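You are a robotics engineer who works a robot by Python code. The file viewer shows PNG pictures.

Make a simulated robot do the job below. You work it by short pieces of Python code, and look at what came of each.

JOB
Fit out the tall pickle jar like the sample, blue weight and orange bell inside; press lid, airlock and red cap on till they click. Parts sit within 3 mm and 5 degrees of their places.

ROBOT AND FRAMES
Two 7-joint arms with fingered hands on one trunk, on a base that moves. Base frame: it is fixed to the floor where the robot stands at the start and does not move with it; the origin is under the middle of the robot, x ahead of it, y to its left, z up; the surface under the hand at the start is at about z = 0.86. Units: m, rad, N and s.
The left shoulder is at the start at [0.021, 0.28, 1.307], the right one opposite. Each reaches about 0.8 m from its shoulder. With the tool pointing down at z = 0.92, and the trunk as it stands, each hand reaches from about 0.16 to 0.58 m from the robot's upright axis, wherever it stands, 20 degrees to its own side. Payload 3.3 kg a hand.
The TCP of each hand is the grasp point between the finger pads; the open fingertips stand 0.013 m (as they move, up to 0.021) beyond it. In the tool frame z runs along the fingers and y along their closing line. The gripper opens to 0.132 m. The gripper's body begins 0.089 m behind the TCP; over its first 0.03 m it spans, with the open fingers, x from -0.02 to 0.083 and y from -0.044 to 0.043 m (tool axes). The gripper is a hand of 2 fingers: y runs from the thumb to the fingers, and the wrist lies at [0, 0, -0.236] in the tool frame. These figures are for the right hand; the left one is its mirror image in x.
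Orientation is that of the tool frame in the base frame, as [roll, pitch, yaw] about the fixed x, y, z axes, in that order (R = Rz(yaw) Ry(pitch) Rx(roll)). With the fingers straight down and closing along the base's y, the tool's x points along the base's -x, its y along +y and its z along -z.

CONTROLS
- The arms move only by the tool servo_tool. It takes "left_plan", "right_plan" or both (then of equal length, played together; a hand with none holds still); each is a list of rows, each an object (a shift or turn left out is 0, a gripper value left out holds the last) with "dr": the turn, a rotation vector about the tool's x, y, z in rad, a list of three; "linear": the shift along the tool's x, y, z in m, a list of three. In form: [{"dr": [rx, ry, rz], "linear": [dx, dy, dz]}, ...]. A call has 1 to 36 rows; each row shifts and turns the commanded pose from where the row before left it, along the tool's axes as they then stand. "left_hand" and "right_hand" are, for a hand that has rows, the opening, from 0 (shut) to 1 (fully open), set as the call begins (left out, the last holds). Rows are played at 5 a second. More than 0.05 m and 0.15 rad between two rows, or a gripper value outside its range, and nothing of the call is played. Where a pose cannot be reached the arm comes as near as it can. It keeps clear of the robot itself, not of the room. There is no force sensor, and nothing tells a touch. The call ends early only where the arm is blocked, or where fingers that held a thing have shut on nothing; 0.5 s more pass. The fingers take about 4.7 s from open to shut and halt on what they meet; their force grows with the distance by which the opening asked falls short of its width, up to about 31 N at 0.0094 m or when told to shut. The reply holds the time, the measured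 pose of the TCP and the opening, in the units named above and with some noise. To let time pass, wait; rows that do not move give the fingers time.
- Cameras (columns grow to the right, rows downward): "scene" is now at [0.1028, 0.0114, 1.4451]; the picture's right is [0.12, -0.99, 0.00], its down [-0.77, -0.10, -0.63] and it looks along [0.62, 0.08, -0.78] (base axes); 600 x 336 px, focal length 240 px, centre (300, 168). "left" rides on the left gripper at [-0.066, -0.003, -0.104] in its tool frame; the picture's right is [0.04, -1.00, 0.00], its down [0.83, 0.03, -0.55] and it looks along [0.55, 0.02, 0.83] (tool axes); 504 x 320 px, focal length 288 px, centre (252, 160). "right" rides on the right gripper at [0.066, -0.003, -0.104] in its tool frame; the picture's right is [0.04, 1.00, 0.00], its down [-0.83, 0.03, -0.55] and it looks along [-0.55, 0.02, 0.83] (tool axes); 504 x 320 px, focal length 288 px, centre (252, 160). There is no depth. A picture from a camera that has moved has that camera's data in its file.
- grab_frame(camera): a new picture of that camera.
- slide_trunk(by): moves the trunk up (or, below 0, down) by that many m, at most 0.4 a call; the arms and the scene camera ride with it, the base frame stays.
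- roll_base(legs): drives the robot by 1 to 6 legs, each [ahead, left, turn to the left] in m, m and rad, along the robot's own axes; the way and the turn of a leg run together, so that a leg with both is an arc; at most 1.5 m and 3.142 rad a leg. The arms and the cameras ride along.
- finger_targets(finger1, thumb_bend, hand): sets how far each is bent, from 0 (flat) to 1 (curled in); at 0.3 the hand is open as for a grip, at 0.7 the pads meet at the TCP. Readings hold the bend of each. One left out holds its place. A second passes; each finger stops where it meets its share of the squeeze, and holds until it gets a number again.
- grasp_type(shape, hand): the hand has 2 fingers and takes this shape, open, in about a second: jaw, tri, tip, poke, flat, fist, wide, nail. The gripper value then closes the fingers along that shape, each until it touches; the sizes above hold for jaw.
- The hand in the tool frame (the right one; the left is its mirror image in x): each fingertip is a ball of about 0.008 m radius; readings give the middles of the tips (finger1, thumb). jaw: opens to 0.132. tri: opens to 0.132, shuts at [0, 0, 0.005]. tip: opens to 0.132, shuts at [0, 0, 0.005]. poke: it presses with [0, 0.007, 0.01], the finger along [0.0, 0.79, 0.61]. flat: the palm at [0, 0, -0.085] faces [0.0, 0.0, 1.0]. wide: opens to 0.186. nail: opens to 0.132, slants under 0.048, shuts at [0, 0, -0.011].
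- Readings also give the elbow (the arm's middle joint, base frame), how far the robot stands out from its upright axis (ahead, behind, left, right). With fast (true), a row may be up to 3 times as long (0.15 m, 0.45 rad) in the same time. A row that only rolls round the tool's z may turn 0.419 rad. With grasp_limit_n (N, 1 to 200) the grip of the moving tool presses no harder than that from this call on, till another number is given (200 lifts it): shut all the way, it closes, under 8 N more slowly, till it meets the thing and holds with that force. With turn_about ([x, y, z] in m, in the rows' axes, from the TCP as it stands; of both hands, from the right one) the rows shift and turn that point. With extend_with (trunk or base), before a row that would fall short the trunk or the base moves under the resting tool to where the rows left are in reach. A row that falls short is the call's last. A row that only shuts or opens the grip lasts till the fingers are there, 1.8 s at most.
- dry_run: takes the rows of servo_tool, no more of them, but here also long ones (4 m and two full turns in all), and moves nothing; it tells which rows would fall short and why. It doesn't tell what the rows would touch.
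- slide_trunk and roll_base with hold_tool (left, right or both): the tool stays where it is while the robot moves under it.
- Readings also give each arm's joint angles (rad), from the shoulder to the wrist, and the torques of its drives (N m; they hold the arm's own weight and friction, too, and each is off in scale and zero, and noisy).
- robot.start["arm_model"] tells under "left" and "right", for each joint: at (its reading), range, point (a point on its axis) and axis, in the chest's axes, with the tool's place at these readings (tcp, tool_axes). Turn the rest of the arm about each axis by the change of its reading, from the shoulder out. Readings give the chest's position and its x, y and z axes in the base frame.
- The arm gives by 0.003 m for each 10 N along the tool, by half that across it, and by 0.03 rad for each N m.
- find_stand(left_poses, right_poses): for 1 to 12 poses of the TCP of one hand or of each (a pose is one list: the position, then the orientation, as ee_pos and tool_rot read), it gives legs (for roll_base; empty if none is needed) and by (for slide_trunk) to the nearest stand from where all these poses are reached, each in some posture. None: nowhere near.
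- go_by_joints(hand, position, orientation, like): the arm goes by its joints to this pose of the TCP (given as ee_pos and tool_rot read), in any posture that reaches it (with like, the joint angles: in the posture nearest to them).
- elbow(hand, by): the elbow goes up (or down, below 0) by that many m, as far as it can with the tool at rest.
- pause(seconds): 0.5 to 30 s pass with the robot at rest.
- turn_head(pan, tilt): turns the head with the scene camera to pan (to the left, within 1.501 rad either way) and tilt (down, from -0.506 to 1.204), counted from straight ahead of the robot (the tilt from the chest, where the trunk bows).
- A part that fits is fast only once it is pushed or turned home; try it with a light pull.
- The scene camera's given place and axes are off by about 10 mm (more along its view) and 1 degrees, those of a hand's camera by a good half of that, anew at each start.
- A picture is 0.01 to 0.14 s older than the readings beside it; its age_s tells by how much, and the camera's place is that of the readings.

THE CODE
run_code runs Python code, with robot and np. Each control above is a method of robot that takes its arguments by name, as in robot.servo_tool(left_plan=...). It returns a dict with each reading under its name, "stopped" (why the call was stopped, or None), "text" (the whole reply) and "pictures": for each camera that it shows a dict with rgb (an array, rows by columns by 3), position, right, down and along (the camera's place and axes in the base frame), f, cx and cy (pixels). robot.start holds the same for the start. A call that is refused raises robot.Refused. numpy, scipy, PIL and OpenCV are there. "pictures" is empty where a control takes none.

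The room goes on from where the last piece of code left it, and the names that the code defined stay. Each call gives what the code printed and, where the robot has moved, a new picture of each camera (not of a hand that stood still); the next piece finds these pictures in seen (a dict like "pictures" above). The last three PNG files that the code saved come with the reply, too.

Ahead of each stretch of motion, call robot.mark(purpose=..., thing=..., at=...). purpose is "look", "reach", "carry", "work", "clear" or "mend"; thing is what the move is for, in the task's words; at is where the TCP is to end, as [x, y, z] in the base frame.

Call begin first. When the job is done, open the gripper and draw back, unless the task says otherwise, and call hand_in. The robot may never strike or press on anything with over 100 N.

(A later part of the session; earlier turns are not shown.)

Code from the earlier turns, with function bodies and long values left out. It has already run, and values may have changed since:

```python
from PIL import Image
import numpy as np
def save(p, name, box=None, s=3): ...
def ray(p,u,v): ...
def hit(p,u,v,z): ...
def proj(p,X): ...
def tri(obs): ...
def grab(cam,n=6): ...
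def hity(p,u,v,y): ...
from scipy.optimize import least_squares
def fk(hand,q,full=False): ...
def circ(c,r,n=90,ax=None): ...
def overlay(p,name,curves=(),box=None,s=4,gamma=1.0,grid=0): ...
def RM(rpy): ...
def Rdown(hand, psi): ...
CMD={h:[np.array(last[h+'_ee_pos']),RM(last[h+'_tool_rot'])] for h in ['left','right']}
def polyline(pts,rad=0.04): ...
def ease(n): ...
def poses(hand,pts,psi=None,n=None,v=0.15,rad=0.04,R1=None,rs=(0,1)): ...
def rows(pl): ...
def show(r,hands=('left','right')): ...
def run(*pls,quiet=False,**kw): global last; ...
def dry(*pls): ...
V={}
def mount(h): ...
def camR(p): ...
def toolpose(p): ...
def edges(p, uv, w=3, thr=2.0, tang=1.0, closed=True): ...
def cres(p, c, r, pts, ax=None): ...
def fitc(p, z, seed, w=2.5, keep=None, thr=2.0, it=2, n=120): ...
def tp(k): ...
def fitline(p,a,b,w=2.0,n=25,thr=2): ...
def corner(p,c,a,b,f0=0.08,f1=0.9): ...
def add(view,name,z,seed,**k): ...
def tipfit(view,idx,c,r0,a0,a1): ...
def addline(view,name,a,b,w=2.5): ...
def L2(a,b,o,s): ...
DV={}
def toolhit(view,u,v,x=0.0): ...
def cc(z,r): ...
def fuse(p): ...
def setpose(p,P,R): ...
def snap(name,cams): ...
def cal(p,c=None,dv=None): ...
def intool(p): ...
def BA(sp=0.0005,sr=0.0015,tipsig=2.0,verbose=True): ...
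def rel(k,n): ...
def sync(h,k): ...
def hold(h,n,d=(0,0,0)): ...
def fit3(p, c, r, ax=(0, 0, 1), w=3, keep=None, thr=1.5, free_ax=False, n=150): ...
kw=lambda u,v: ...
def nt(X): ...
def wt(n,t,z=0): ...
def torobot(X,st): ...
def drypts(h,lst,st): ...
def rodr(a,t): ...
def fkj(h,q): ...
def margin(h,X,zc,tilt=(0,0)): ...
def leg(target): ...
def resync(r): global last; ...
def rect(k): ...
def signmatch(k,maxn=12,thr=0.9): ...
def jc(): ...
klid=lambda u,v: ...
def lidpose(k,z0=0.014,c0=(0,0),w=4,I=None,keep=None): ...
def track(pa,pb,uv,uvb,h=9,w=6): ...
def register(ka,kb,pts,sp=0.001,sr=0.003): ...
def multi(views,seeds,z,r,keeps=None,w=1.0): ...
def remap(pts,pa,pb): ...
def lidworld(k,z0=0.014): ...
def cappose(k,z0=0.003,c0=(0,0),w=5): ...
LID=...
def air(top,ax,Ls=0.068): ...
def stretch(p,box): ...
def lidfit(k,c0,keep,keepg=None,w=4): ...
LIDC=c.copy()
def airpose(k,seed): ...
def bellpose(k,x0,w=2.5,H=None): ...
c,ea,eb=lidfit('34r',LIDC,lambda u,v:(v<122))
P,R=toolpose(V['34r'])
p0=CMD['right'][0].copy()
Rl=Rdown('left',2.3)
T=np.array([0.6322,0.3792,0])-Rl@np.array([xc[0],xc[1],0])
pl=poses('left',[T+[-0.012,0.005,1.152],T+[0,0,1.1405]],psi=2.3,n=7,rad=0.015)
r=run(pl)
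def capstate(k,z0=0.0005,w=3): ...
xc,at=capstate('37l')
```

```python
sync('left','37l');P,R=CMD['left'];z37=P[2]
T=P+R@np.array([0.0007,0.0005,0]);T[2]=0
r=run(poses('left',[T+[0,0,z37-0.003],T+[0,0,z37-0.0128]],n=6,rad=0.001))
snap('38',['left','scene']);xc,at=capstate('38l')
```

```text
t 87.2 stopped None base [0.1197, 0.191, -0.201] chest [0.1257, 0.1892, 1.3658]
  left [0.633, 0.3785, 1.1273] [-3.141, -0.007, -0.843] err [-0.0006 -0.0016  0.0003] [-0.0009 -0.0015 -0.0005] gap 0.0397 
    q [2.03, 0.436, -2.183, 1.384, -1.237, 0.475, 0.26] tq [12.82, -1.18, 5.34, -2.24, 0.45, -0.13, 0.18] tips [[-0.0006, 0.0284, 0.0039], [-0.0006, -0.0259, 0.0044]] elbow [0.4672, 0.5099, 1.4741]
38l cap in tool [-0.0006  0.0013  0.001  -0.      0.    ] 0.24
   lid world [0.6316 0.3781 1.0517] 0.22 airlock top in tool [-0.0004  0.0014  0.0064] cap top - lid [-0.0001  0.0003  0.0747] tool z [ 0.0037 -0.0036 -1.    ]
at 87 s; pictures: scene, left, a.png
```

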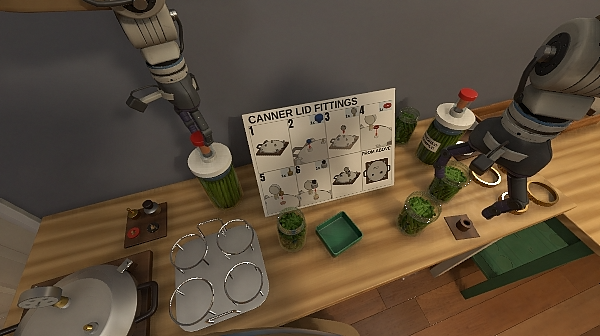

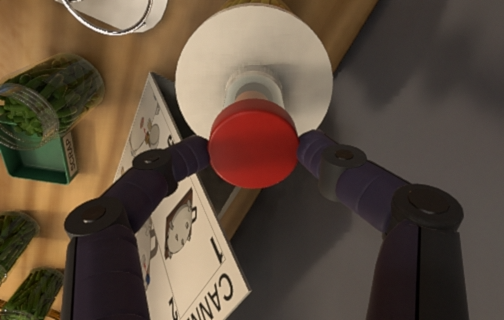

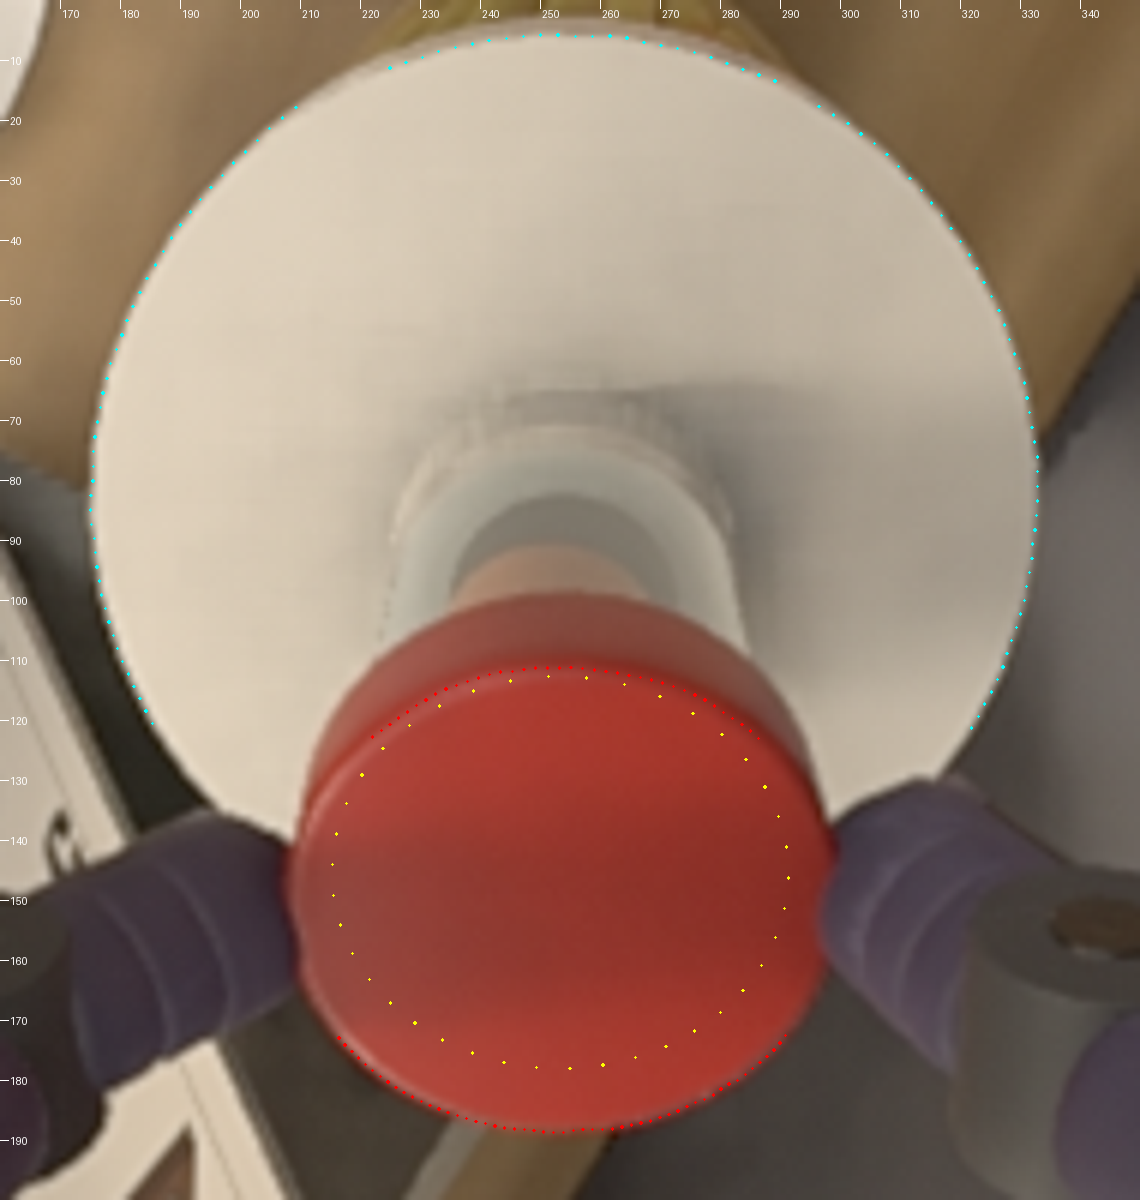

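```python
robot.mark(purpose='work',thing='press the red cap on till it clicks',at=[0.633,0.379,1.121])
r=run(poses('left',[T+[0,0,z37-0.0255]],n=6),grasp_limit_n=28)
snap('39',['left','scene']);xc,at=capstate('39l',-0.001,w=4)
```

```text
t 88.4 stopped None base [0.1198, 0.191, -0.201] chest [0.1244, 0.188, 1.366]
  left [0.634, 0.3785, 1.1211] [-3.14, -0.01, -0.843] err [ 0.0004 -0.0016  0.0068] [-0.0025 -0.0042 -0.0005] gap 0.0391 
    q [2.011, 0.438, -2.182, 1.381, -1.225, 0.457, 0.264] tq [7.31, -2.13, 2.47, -0.86, 0.06, 0.54, 0.14] tips [[-0.0002, 0.0272, 0.0041], [-0.0005, -0.0248, 0.0037]] elbow [0.4674, 0.5118, 1.4659]
39l cap in tool [-0.0031  0.0012 -0.0042 -0.     -0.    ] 0.2
   lid world [0.6317 0.3792 1.0518] 0.26 airlock top in tool [-0.0022  0.0013 -0.0002] cap top - lid [-0.0006  0.0008  0.0733] tool z [ 0.0077 -0.0059 -1.    ]
at 88 s; pictures: scene, left, a.png
```

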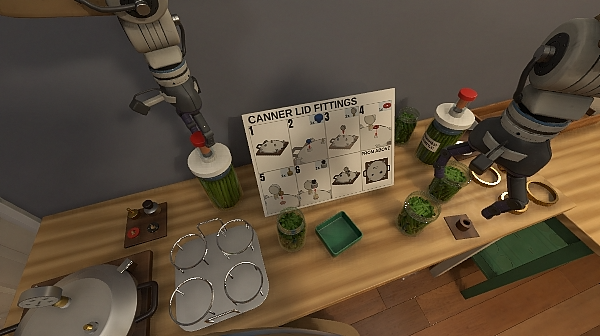

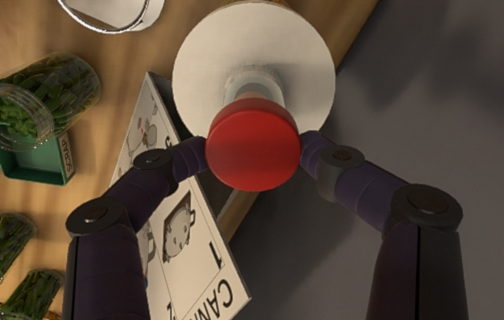

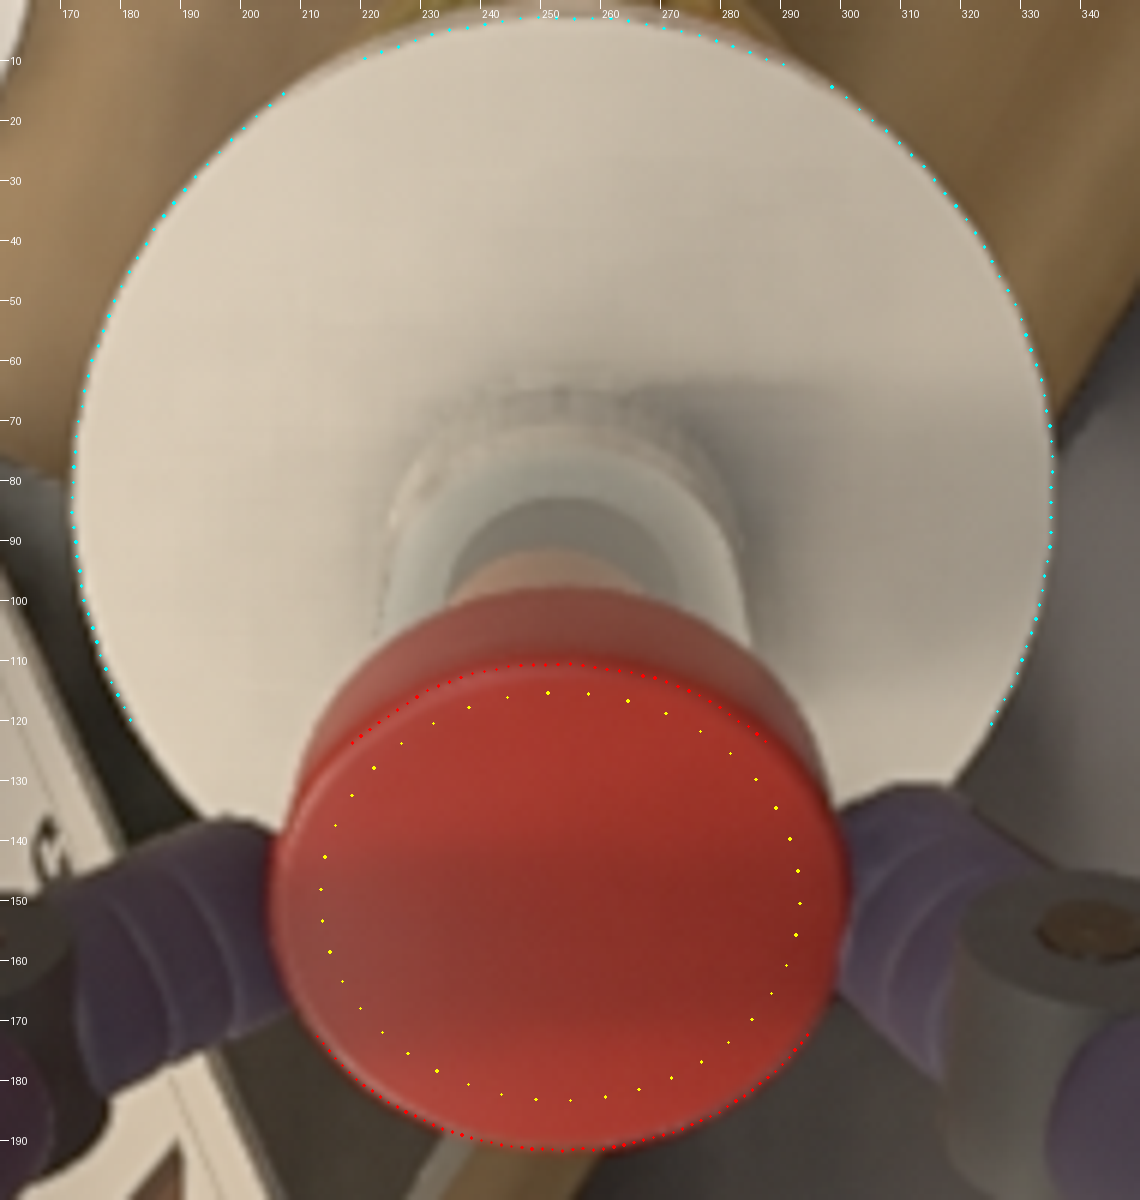

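```python
robot.mark(purpose='work',thing='check the red cap with a light pull',at=[0.633,0.379,1.126])
r=run(poses('left',[T+[0,0,z37-0.0135]],n=6),grasp_limit_n=3)
snap('40',['left','scene']);xc,at=capstate('40l',0.0,w=5)
```

```text
t 90.0 stopped None base [0.1198, 0.191, -0.201] chest [0.1269, 0.1878, 1.3657]
  left [0.6334, 0.3797, 1.1253] [3.141, -0.005, -0.841] err [-0.0002 -0.0004 -0.001 ] [-0.0002  0.0007  0.0015] gap 0.0391 
    q [2.023, 0.442, -2.178, 1.388, -1.239, 0.464, 0.262] tq [14.5, -1.43, 4.99, -2.91, -0.47, 0.14, 0.12] tips [[-0.0002, 0.0292, 0.0046], [-0.0002, -0.0272, 0.0046]] elbow [0.4669, 0.5086, 1.4691]
40l cap in tool [-0.0027  0.0015 -0.0004  0.     -0.    ] 0.22
   lid world [0.6311 0.3795 1.0519] 0.24 airlock top in tool [-0.0015  0.0017  0.0041] cap top - lid [-0.0006  0.0011  0.0738] tool z [ 0.0018 -0.004  -1.    ]
at 90 s; pictures: scene, left, a.png
```

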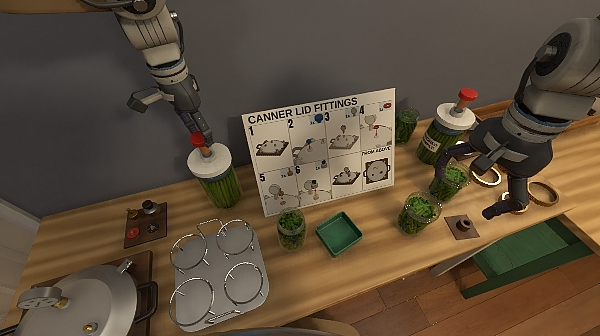

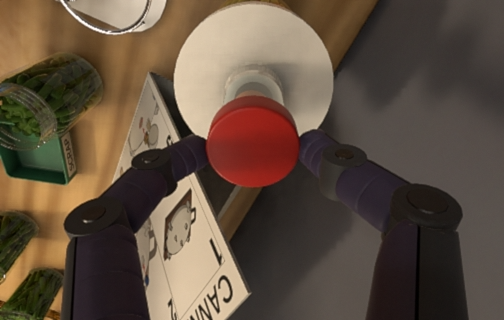

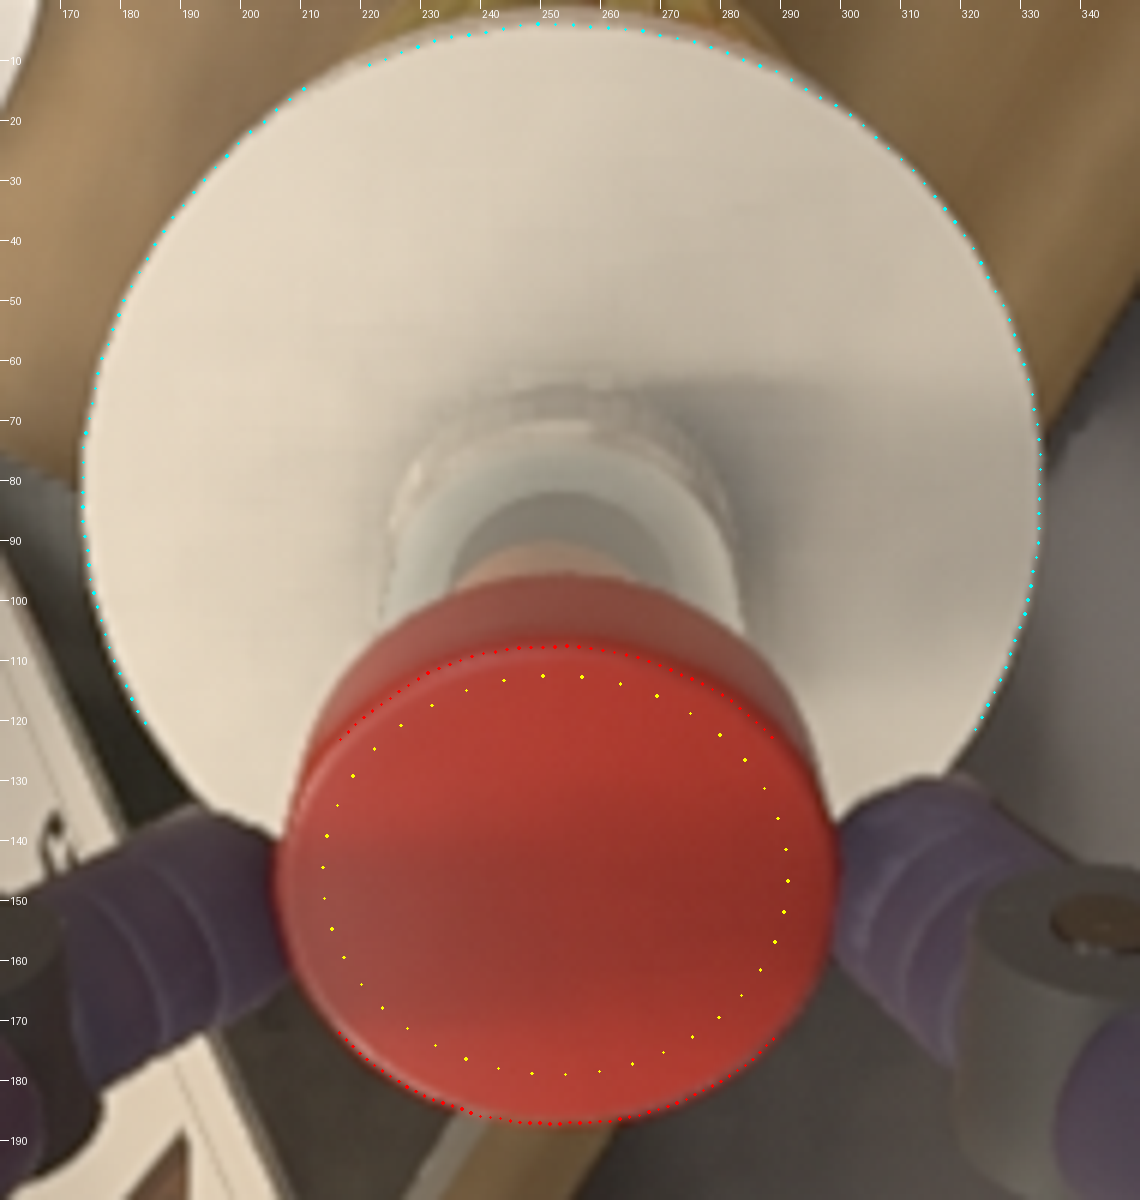

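```python
r=run(poses('left',[T+[0,0,z37-0.0102]],n=2))
snap('41',['left','scene']);xc,at=capstate('41l',0.003,w=5)
```

```text
t 90.9 stopped None base [0.1198, 0.191, -0.201] chest [0.1268, 0.1881, 1.3658]
  left [0.6344, 0.3794, 1.1283] [3.141, -0.005, -0.841] err [ 0.0008 -0.0007 -0.0013] [-0.0002  0.0007  0.0015] gap 0.0383 
    q [2.03, 0.438, -2.176, 1.384, -1.244, 0.471, 0.26] tq [15.03, -1.98, 5.47, -2.74, -0.24, 0.2, 0.17] tips [[-0.0002, 0.0292, 0.0046], [-0.0002, -0.0272, 0.0046]] elbow [0.4656, 0.5098, 1.4733]
41l cap in tool [-0.0028  0.0013  0.0027  0.     -0.    ] 0.23
   lid world [0.6322 0.3793 1.0517] 0.25 airlock top in tool [-0.0016  0.0015  0.0072] cap top - lid [-0.0007  0.0011  0.0738] tool z [ 0.0029 -0.0042 -1.    ]
at 91 s; pictures: scene, left, a.png
```

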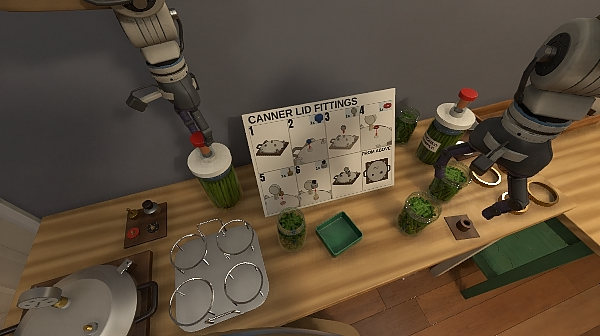

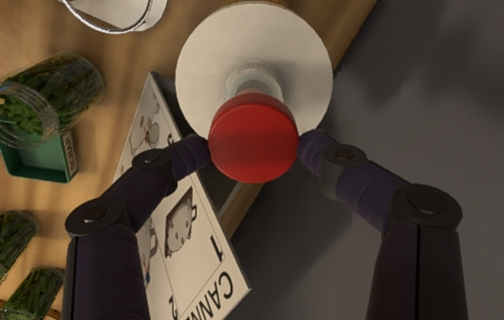

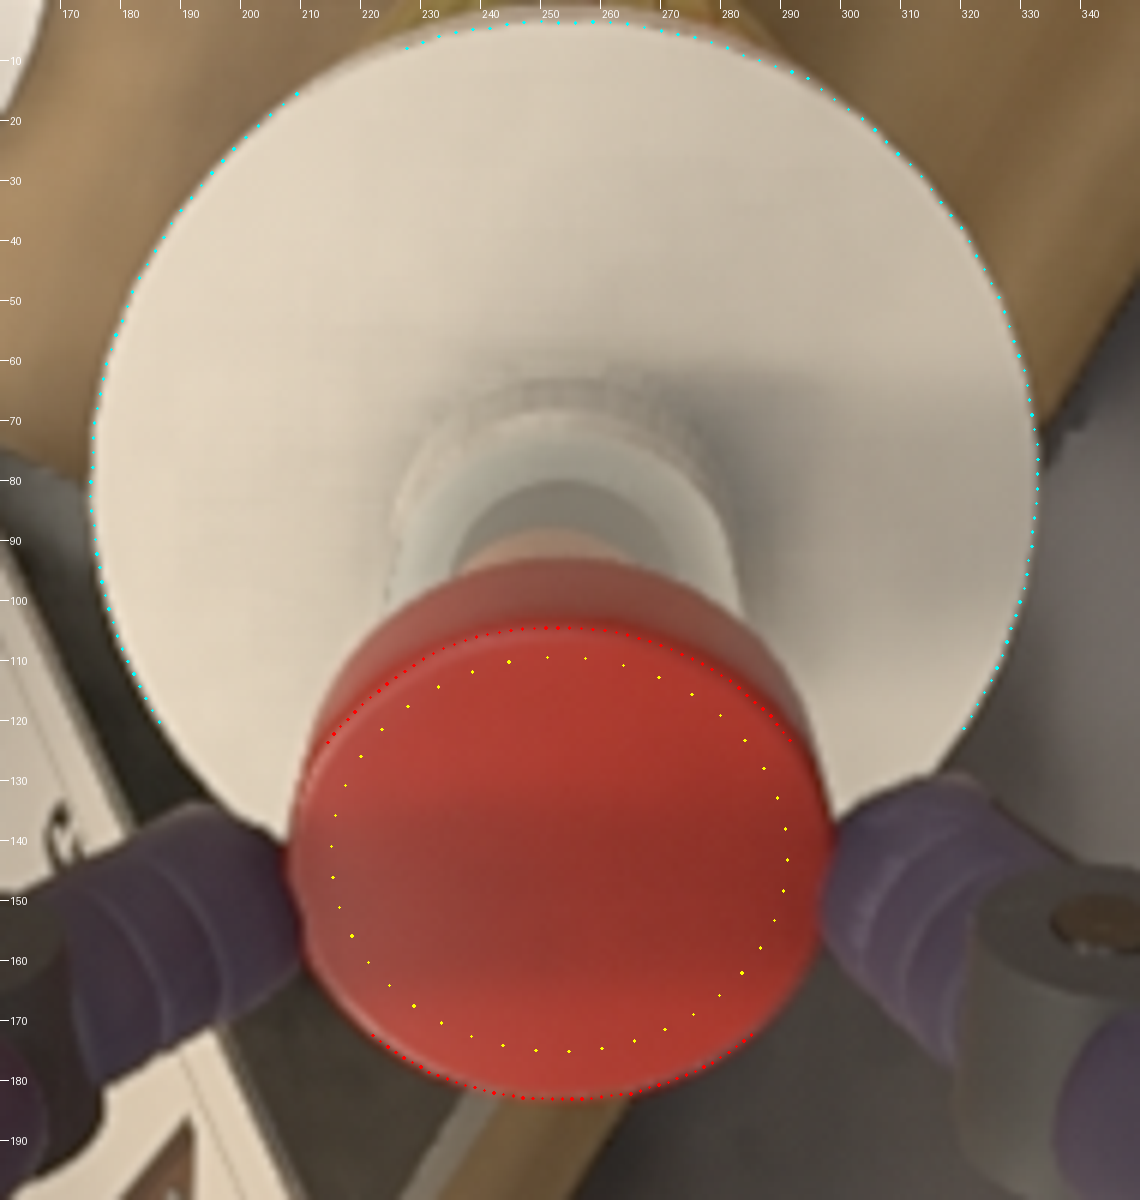

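```python
robot.mark(purpose='clear',thing='red cap',at=[0.52,0.41,1.15])
p0=CMD['left'][0].copy()
pl=poses('left',[p0+[0,0,0.026],[0.52,0.41,1.15]],psi=2.3,n=8,rad=0.02)
pl['poses']=[(p0,CMD['left'][1])]*2+pl['poses']
dry(pl);r=run(pl,left_hand=0.6)
snap('42',['left','right','scene'])
S=cal(V['42s'])
def stack(p,lid0,keepl):
    xl,el,sd=fitc(p,1.0507,lid0,w=1.5,keep=keepl)
    xc_,ec,sd2=fitc(p,1.122,[xl[0],xl[1],0.021],w=1.2)
    s=least_squares(lambda y:cres(p,[xl[0],xl[1],y[0]],y[1],ec),[1.122,0.021],x_scale=1e-3,loss='soft_l1',f_scale=0.3)
    print('lid',xl,round(sd,2),'cap above lid',s.x-[1.0507,0],round(s.fun.std(),2));return xl
a=stack(S,[0.6323,0.379,0.0522],None);b=stack(S,[0.7424,-0.3137,0.0522],None)
stack(cal(V['5s'],dv=DV['5s']),[0.7424,-0.3137,0.0522],None)
ia=Image.fromarray(S['rgb'].astype(np.uint8))
im=Image.new('RGB',(1440,900));im.paste(ia.crop((170,118,250,218)).resize((720,900),Image.BICUBIC),(0,0));im.paste(ia.crop((408,76,488,176)).resize((720,900),Image.BICUBIC),(720,0));im.save('b.png')
L=cal(V['42l']);c,ea,sa=fit3(L,LID,0.0522,keep=lambda u,v:v>205,w=3,n=200);print(c,sa)
overlay(L,'a.png',[circ(LID,0.0522,50),circ(LID+[0,0,0.0715],0.021,40),circ(LID+[0,0,0.026],0.0107,24)],(220,60,420,300),4.5,grid=10,gamma=0.7)
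```

```text
every row is in reach
left fingertips at the last pose, as now bent (base frame): [[0.498, 0.39, 1.145], [0.54, 0.427, 1.145]]
t 94.1 stopped None base [0.1198, 0.191, -0.201] chest [0.1253, 0.1891, 1.3666]
  left [0.5196, 0.4091, 1.1486] [3.14, 0.0, -0.844] err [-0.0004 -0.0009 -0.0014] [-0.0011  0.0012 -0.0024] gap 0.0793 
    q [2.248, 0.71, -2.147, 2.073, -1.237, 0.382, 0.641] tq [10.26, -2.61, 5.38, -2.35, -0.09, 0.1, 0.07] tips [[-0.0001, 0.0479, 0.005], [-0.0001, -0.0488, 0.0054]] elbow [0.4191, 0.5902, 1.5006]
lid [0.6334 0.3801 0.0522] 0.17 cap above lid [0.0707 0.0213] 0.17
lid [ 0.7425 -0.3132  0.0522] 0.11 cap above lid [0.0712 0.0213] 0.24
lid [ 0.7416 -0.3131  0.0522] 0.23 cap above lid [0.071  0.0214] 0.24
[0.6319 0.3797 1.0507 0.     0.    ] 0.15836882553033607
at 94 s; pictures: scene, left, b.png, a.png
```

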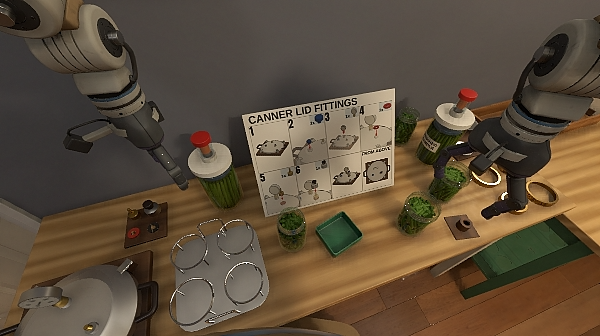

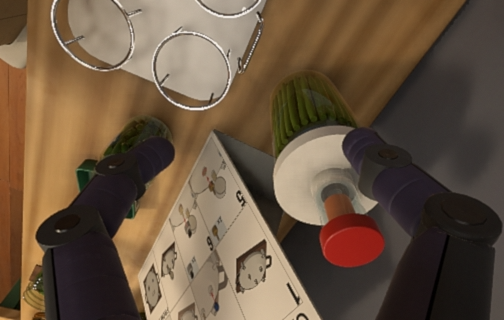

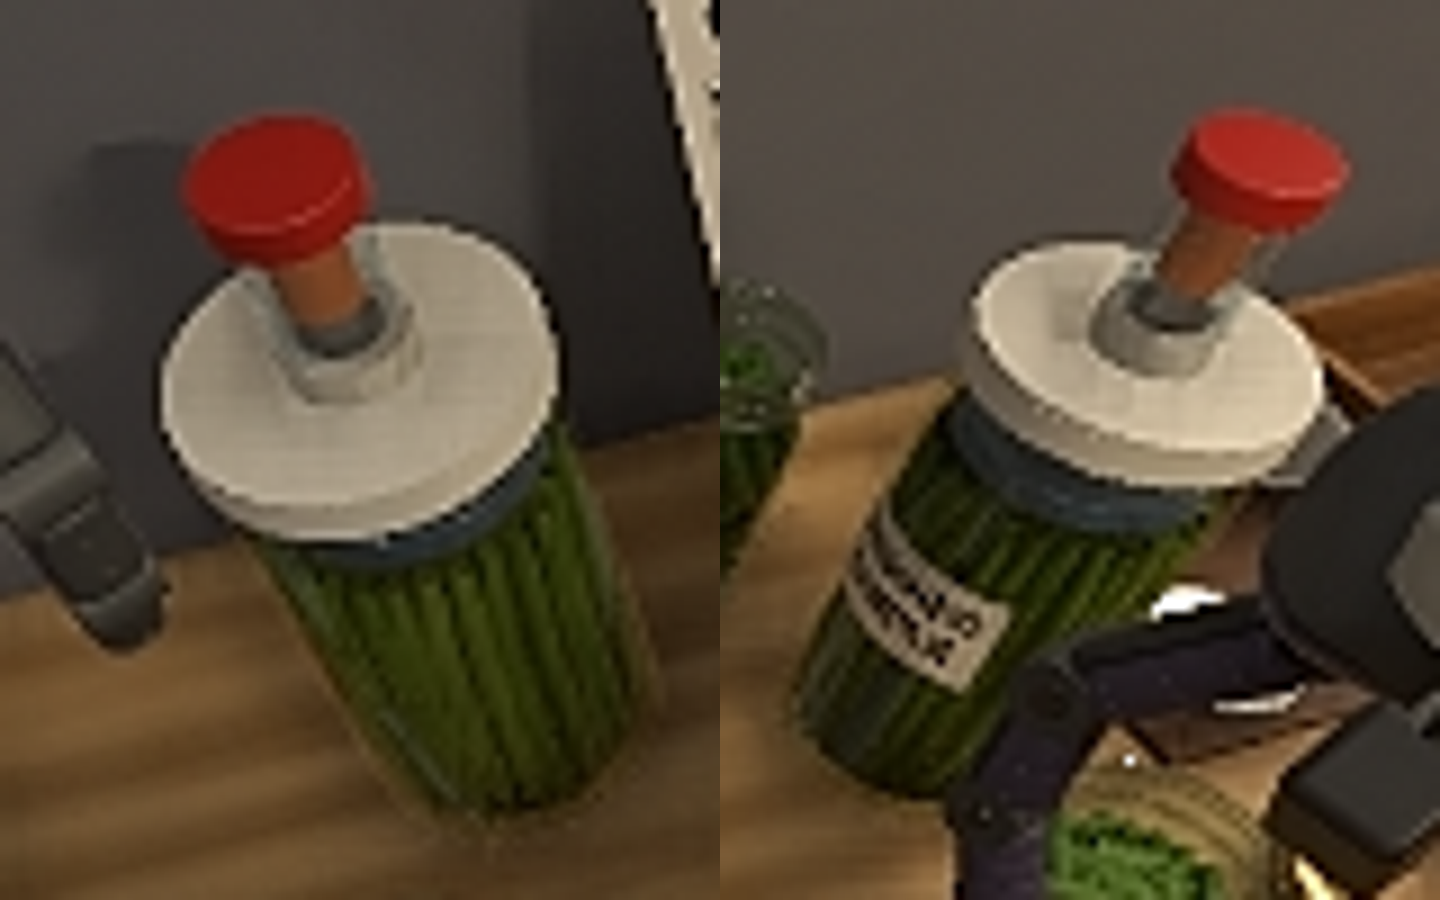

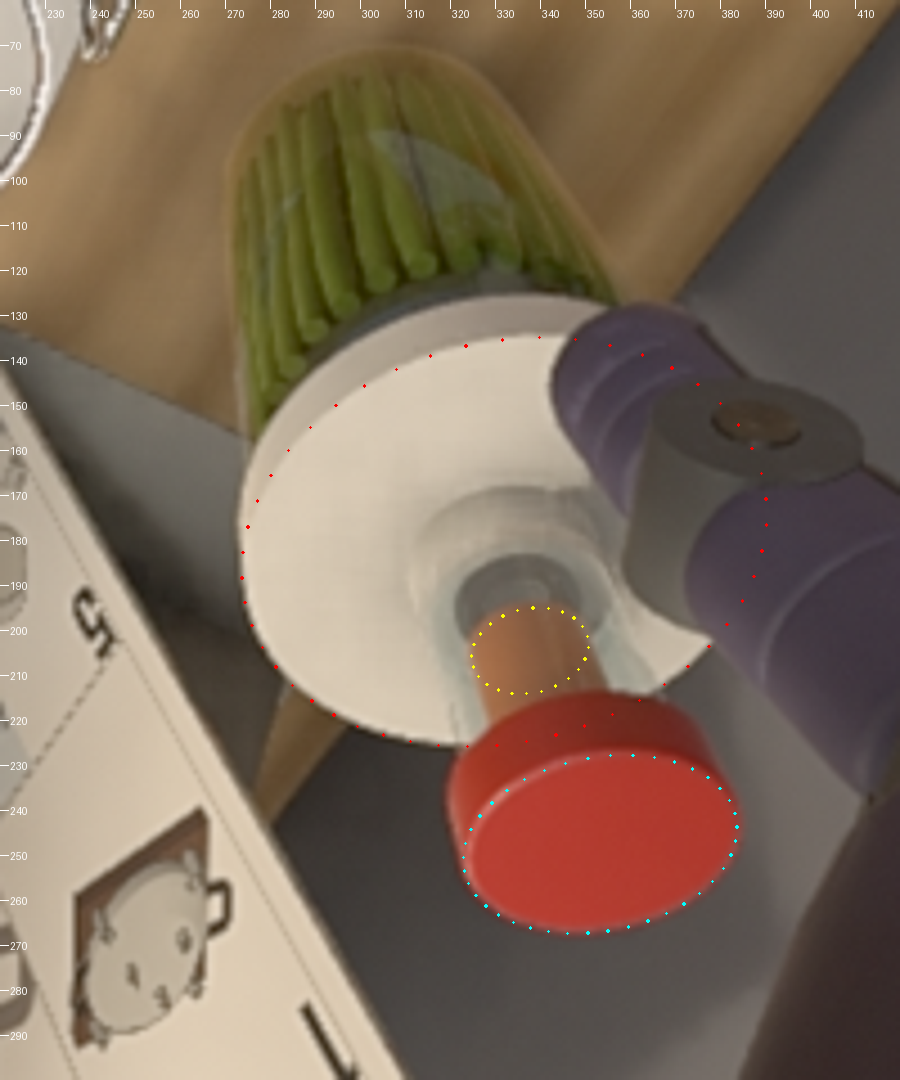

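Request:
hand_in()

```text
Handed in.
```

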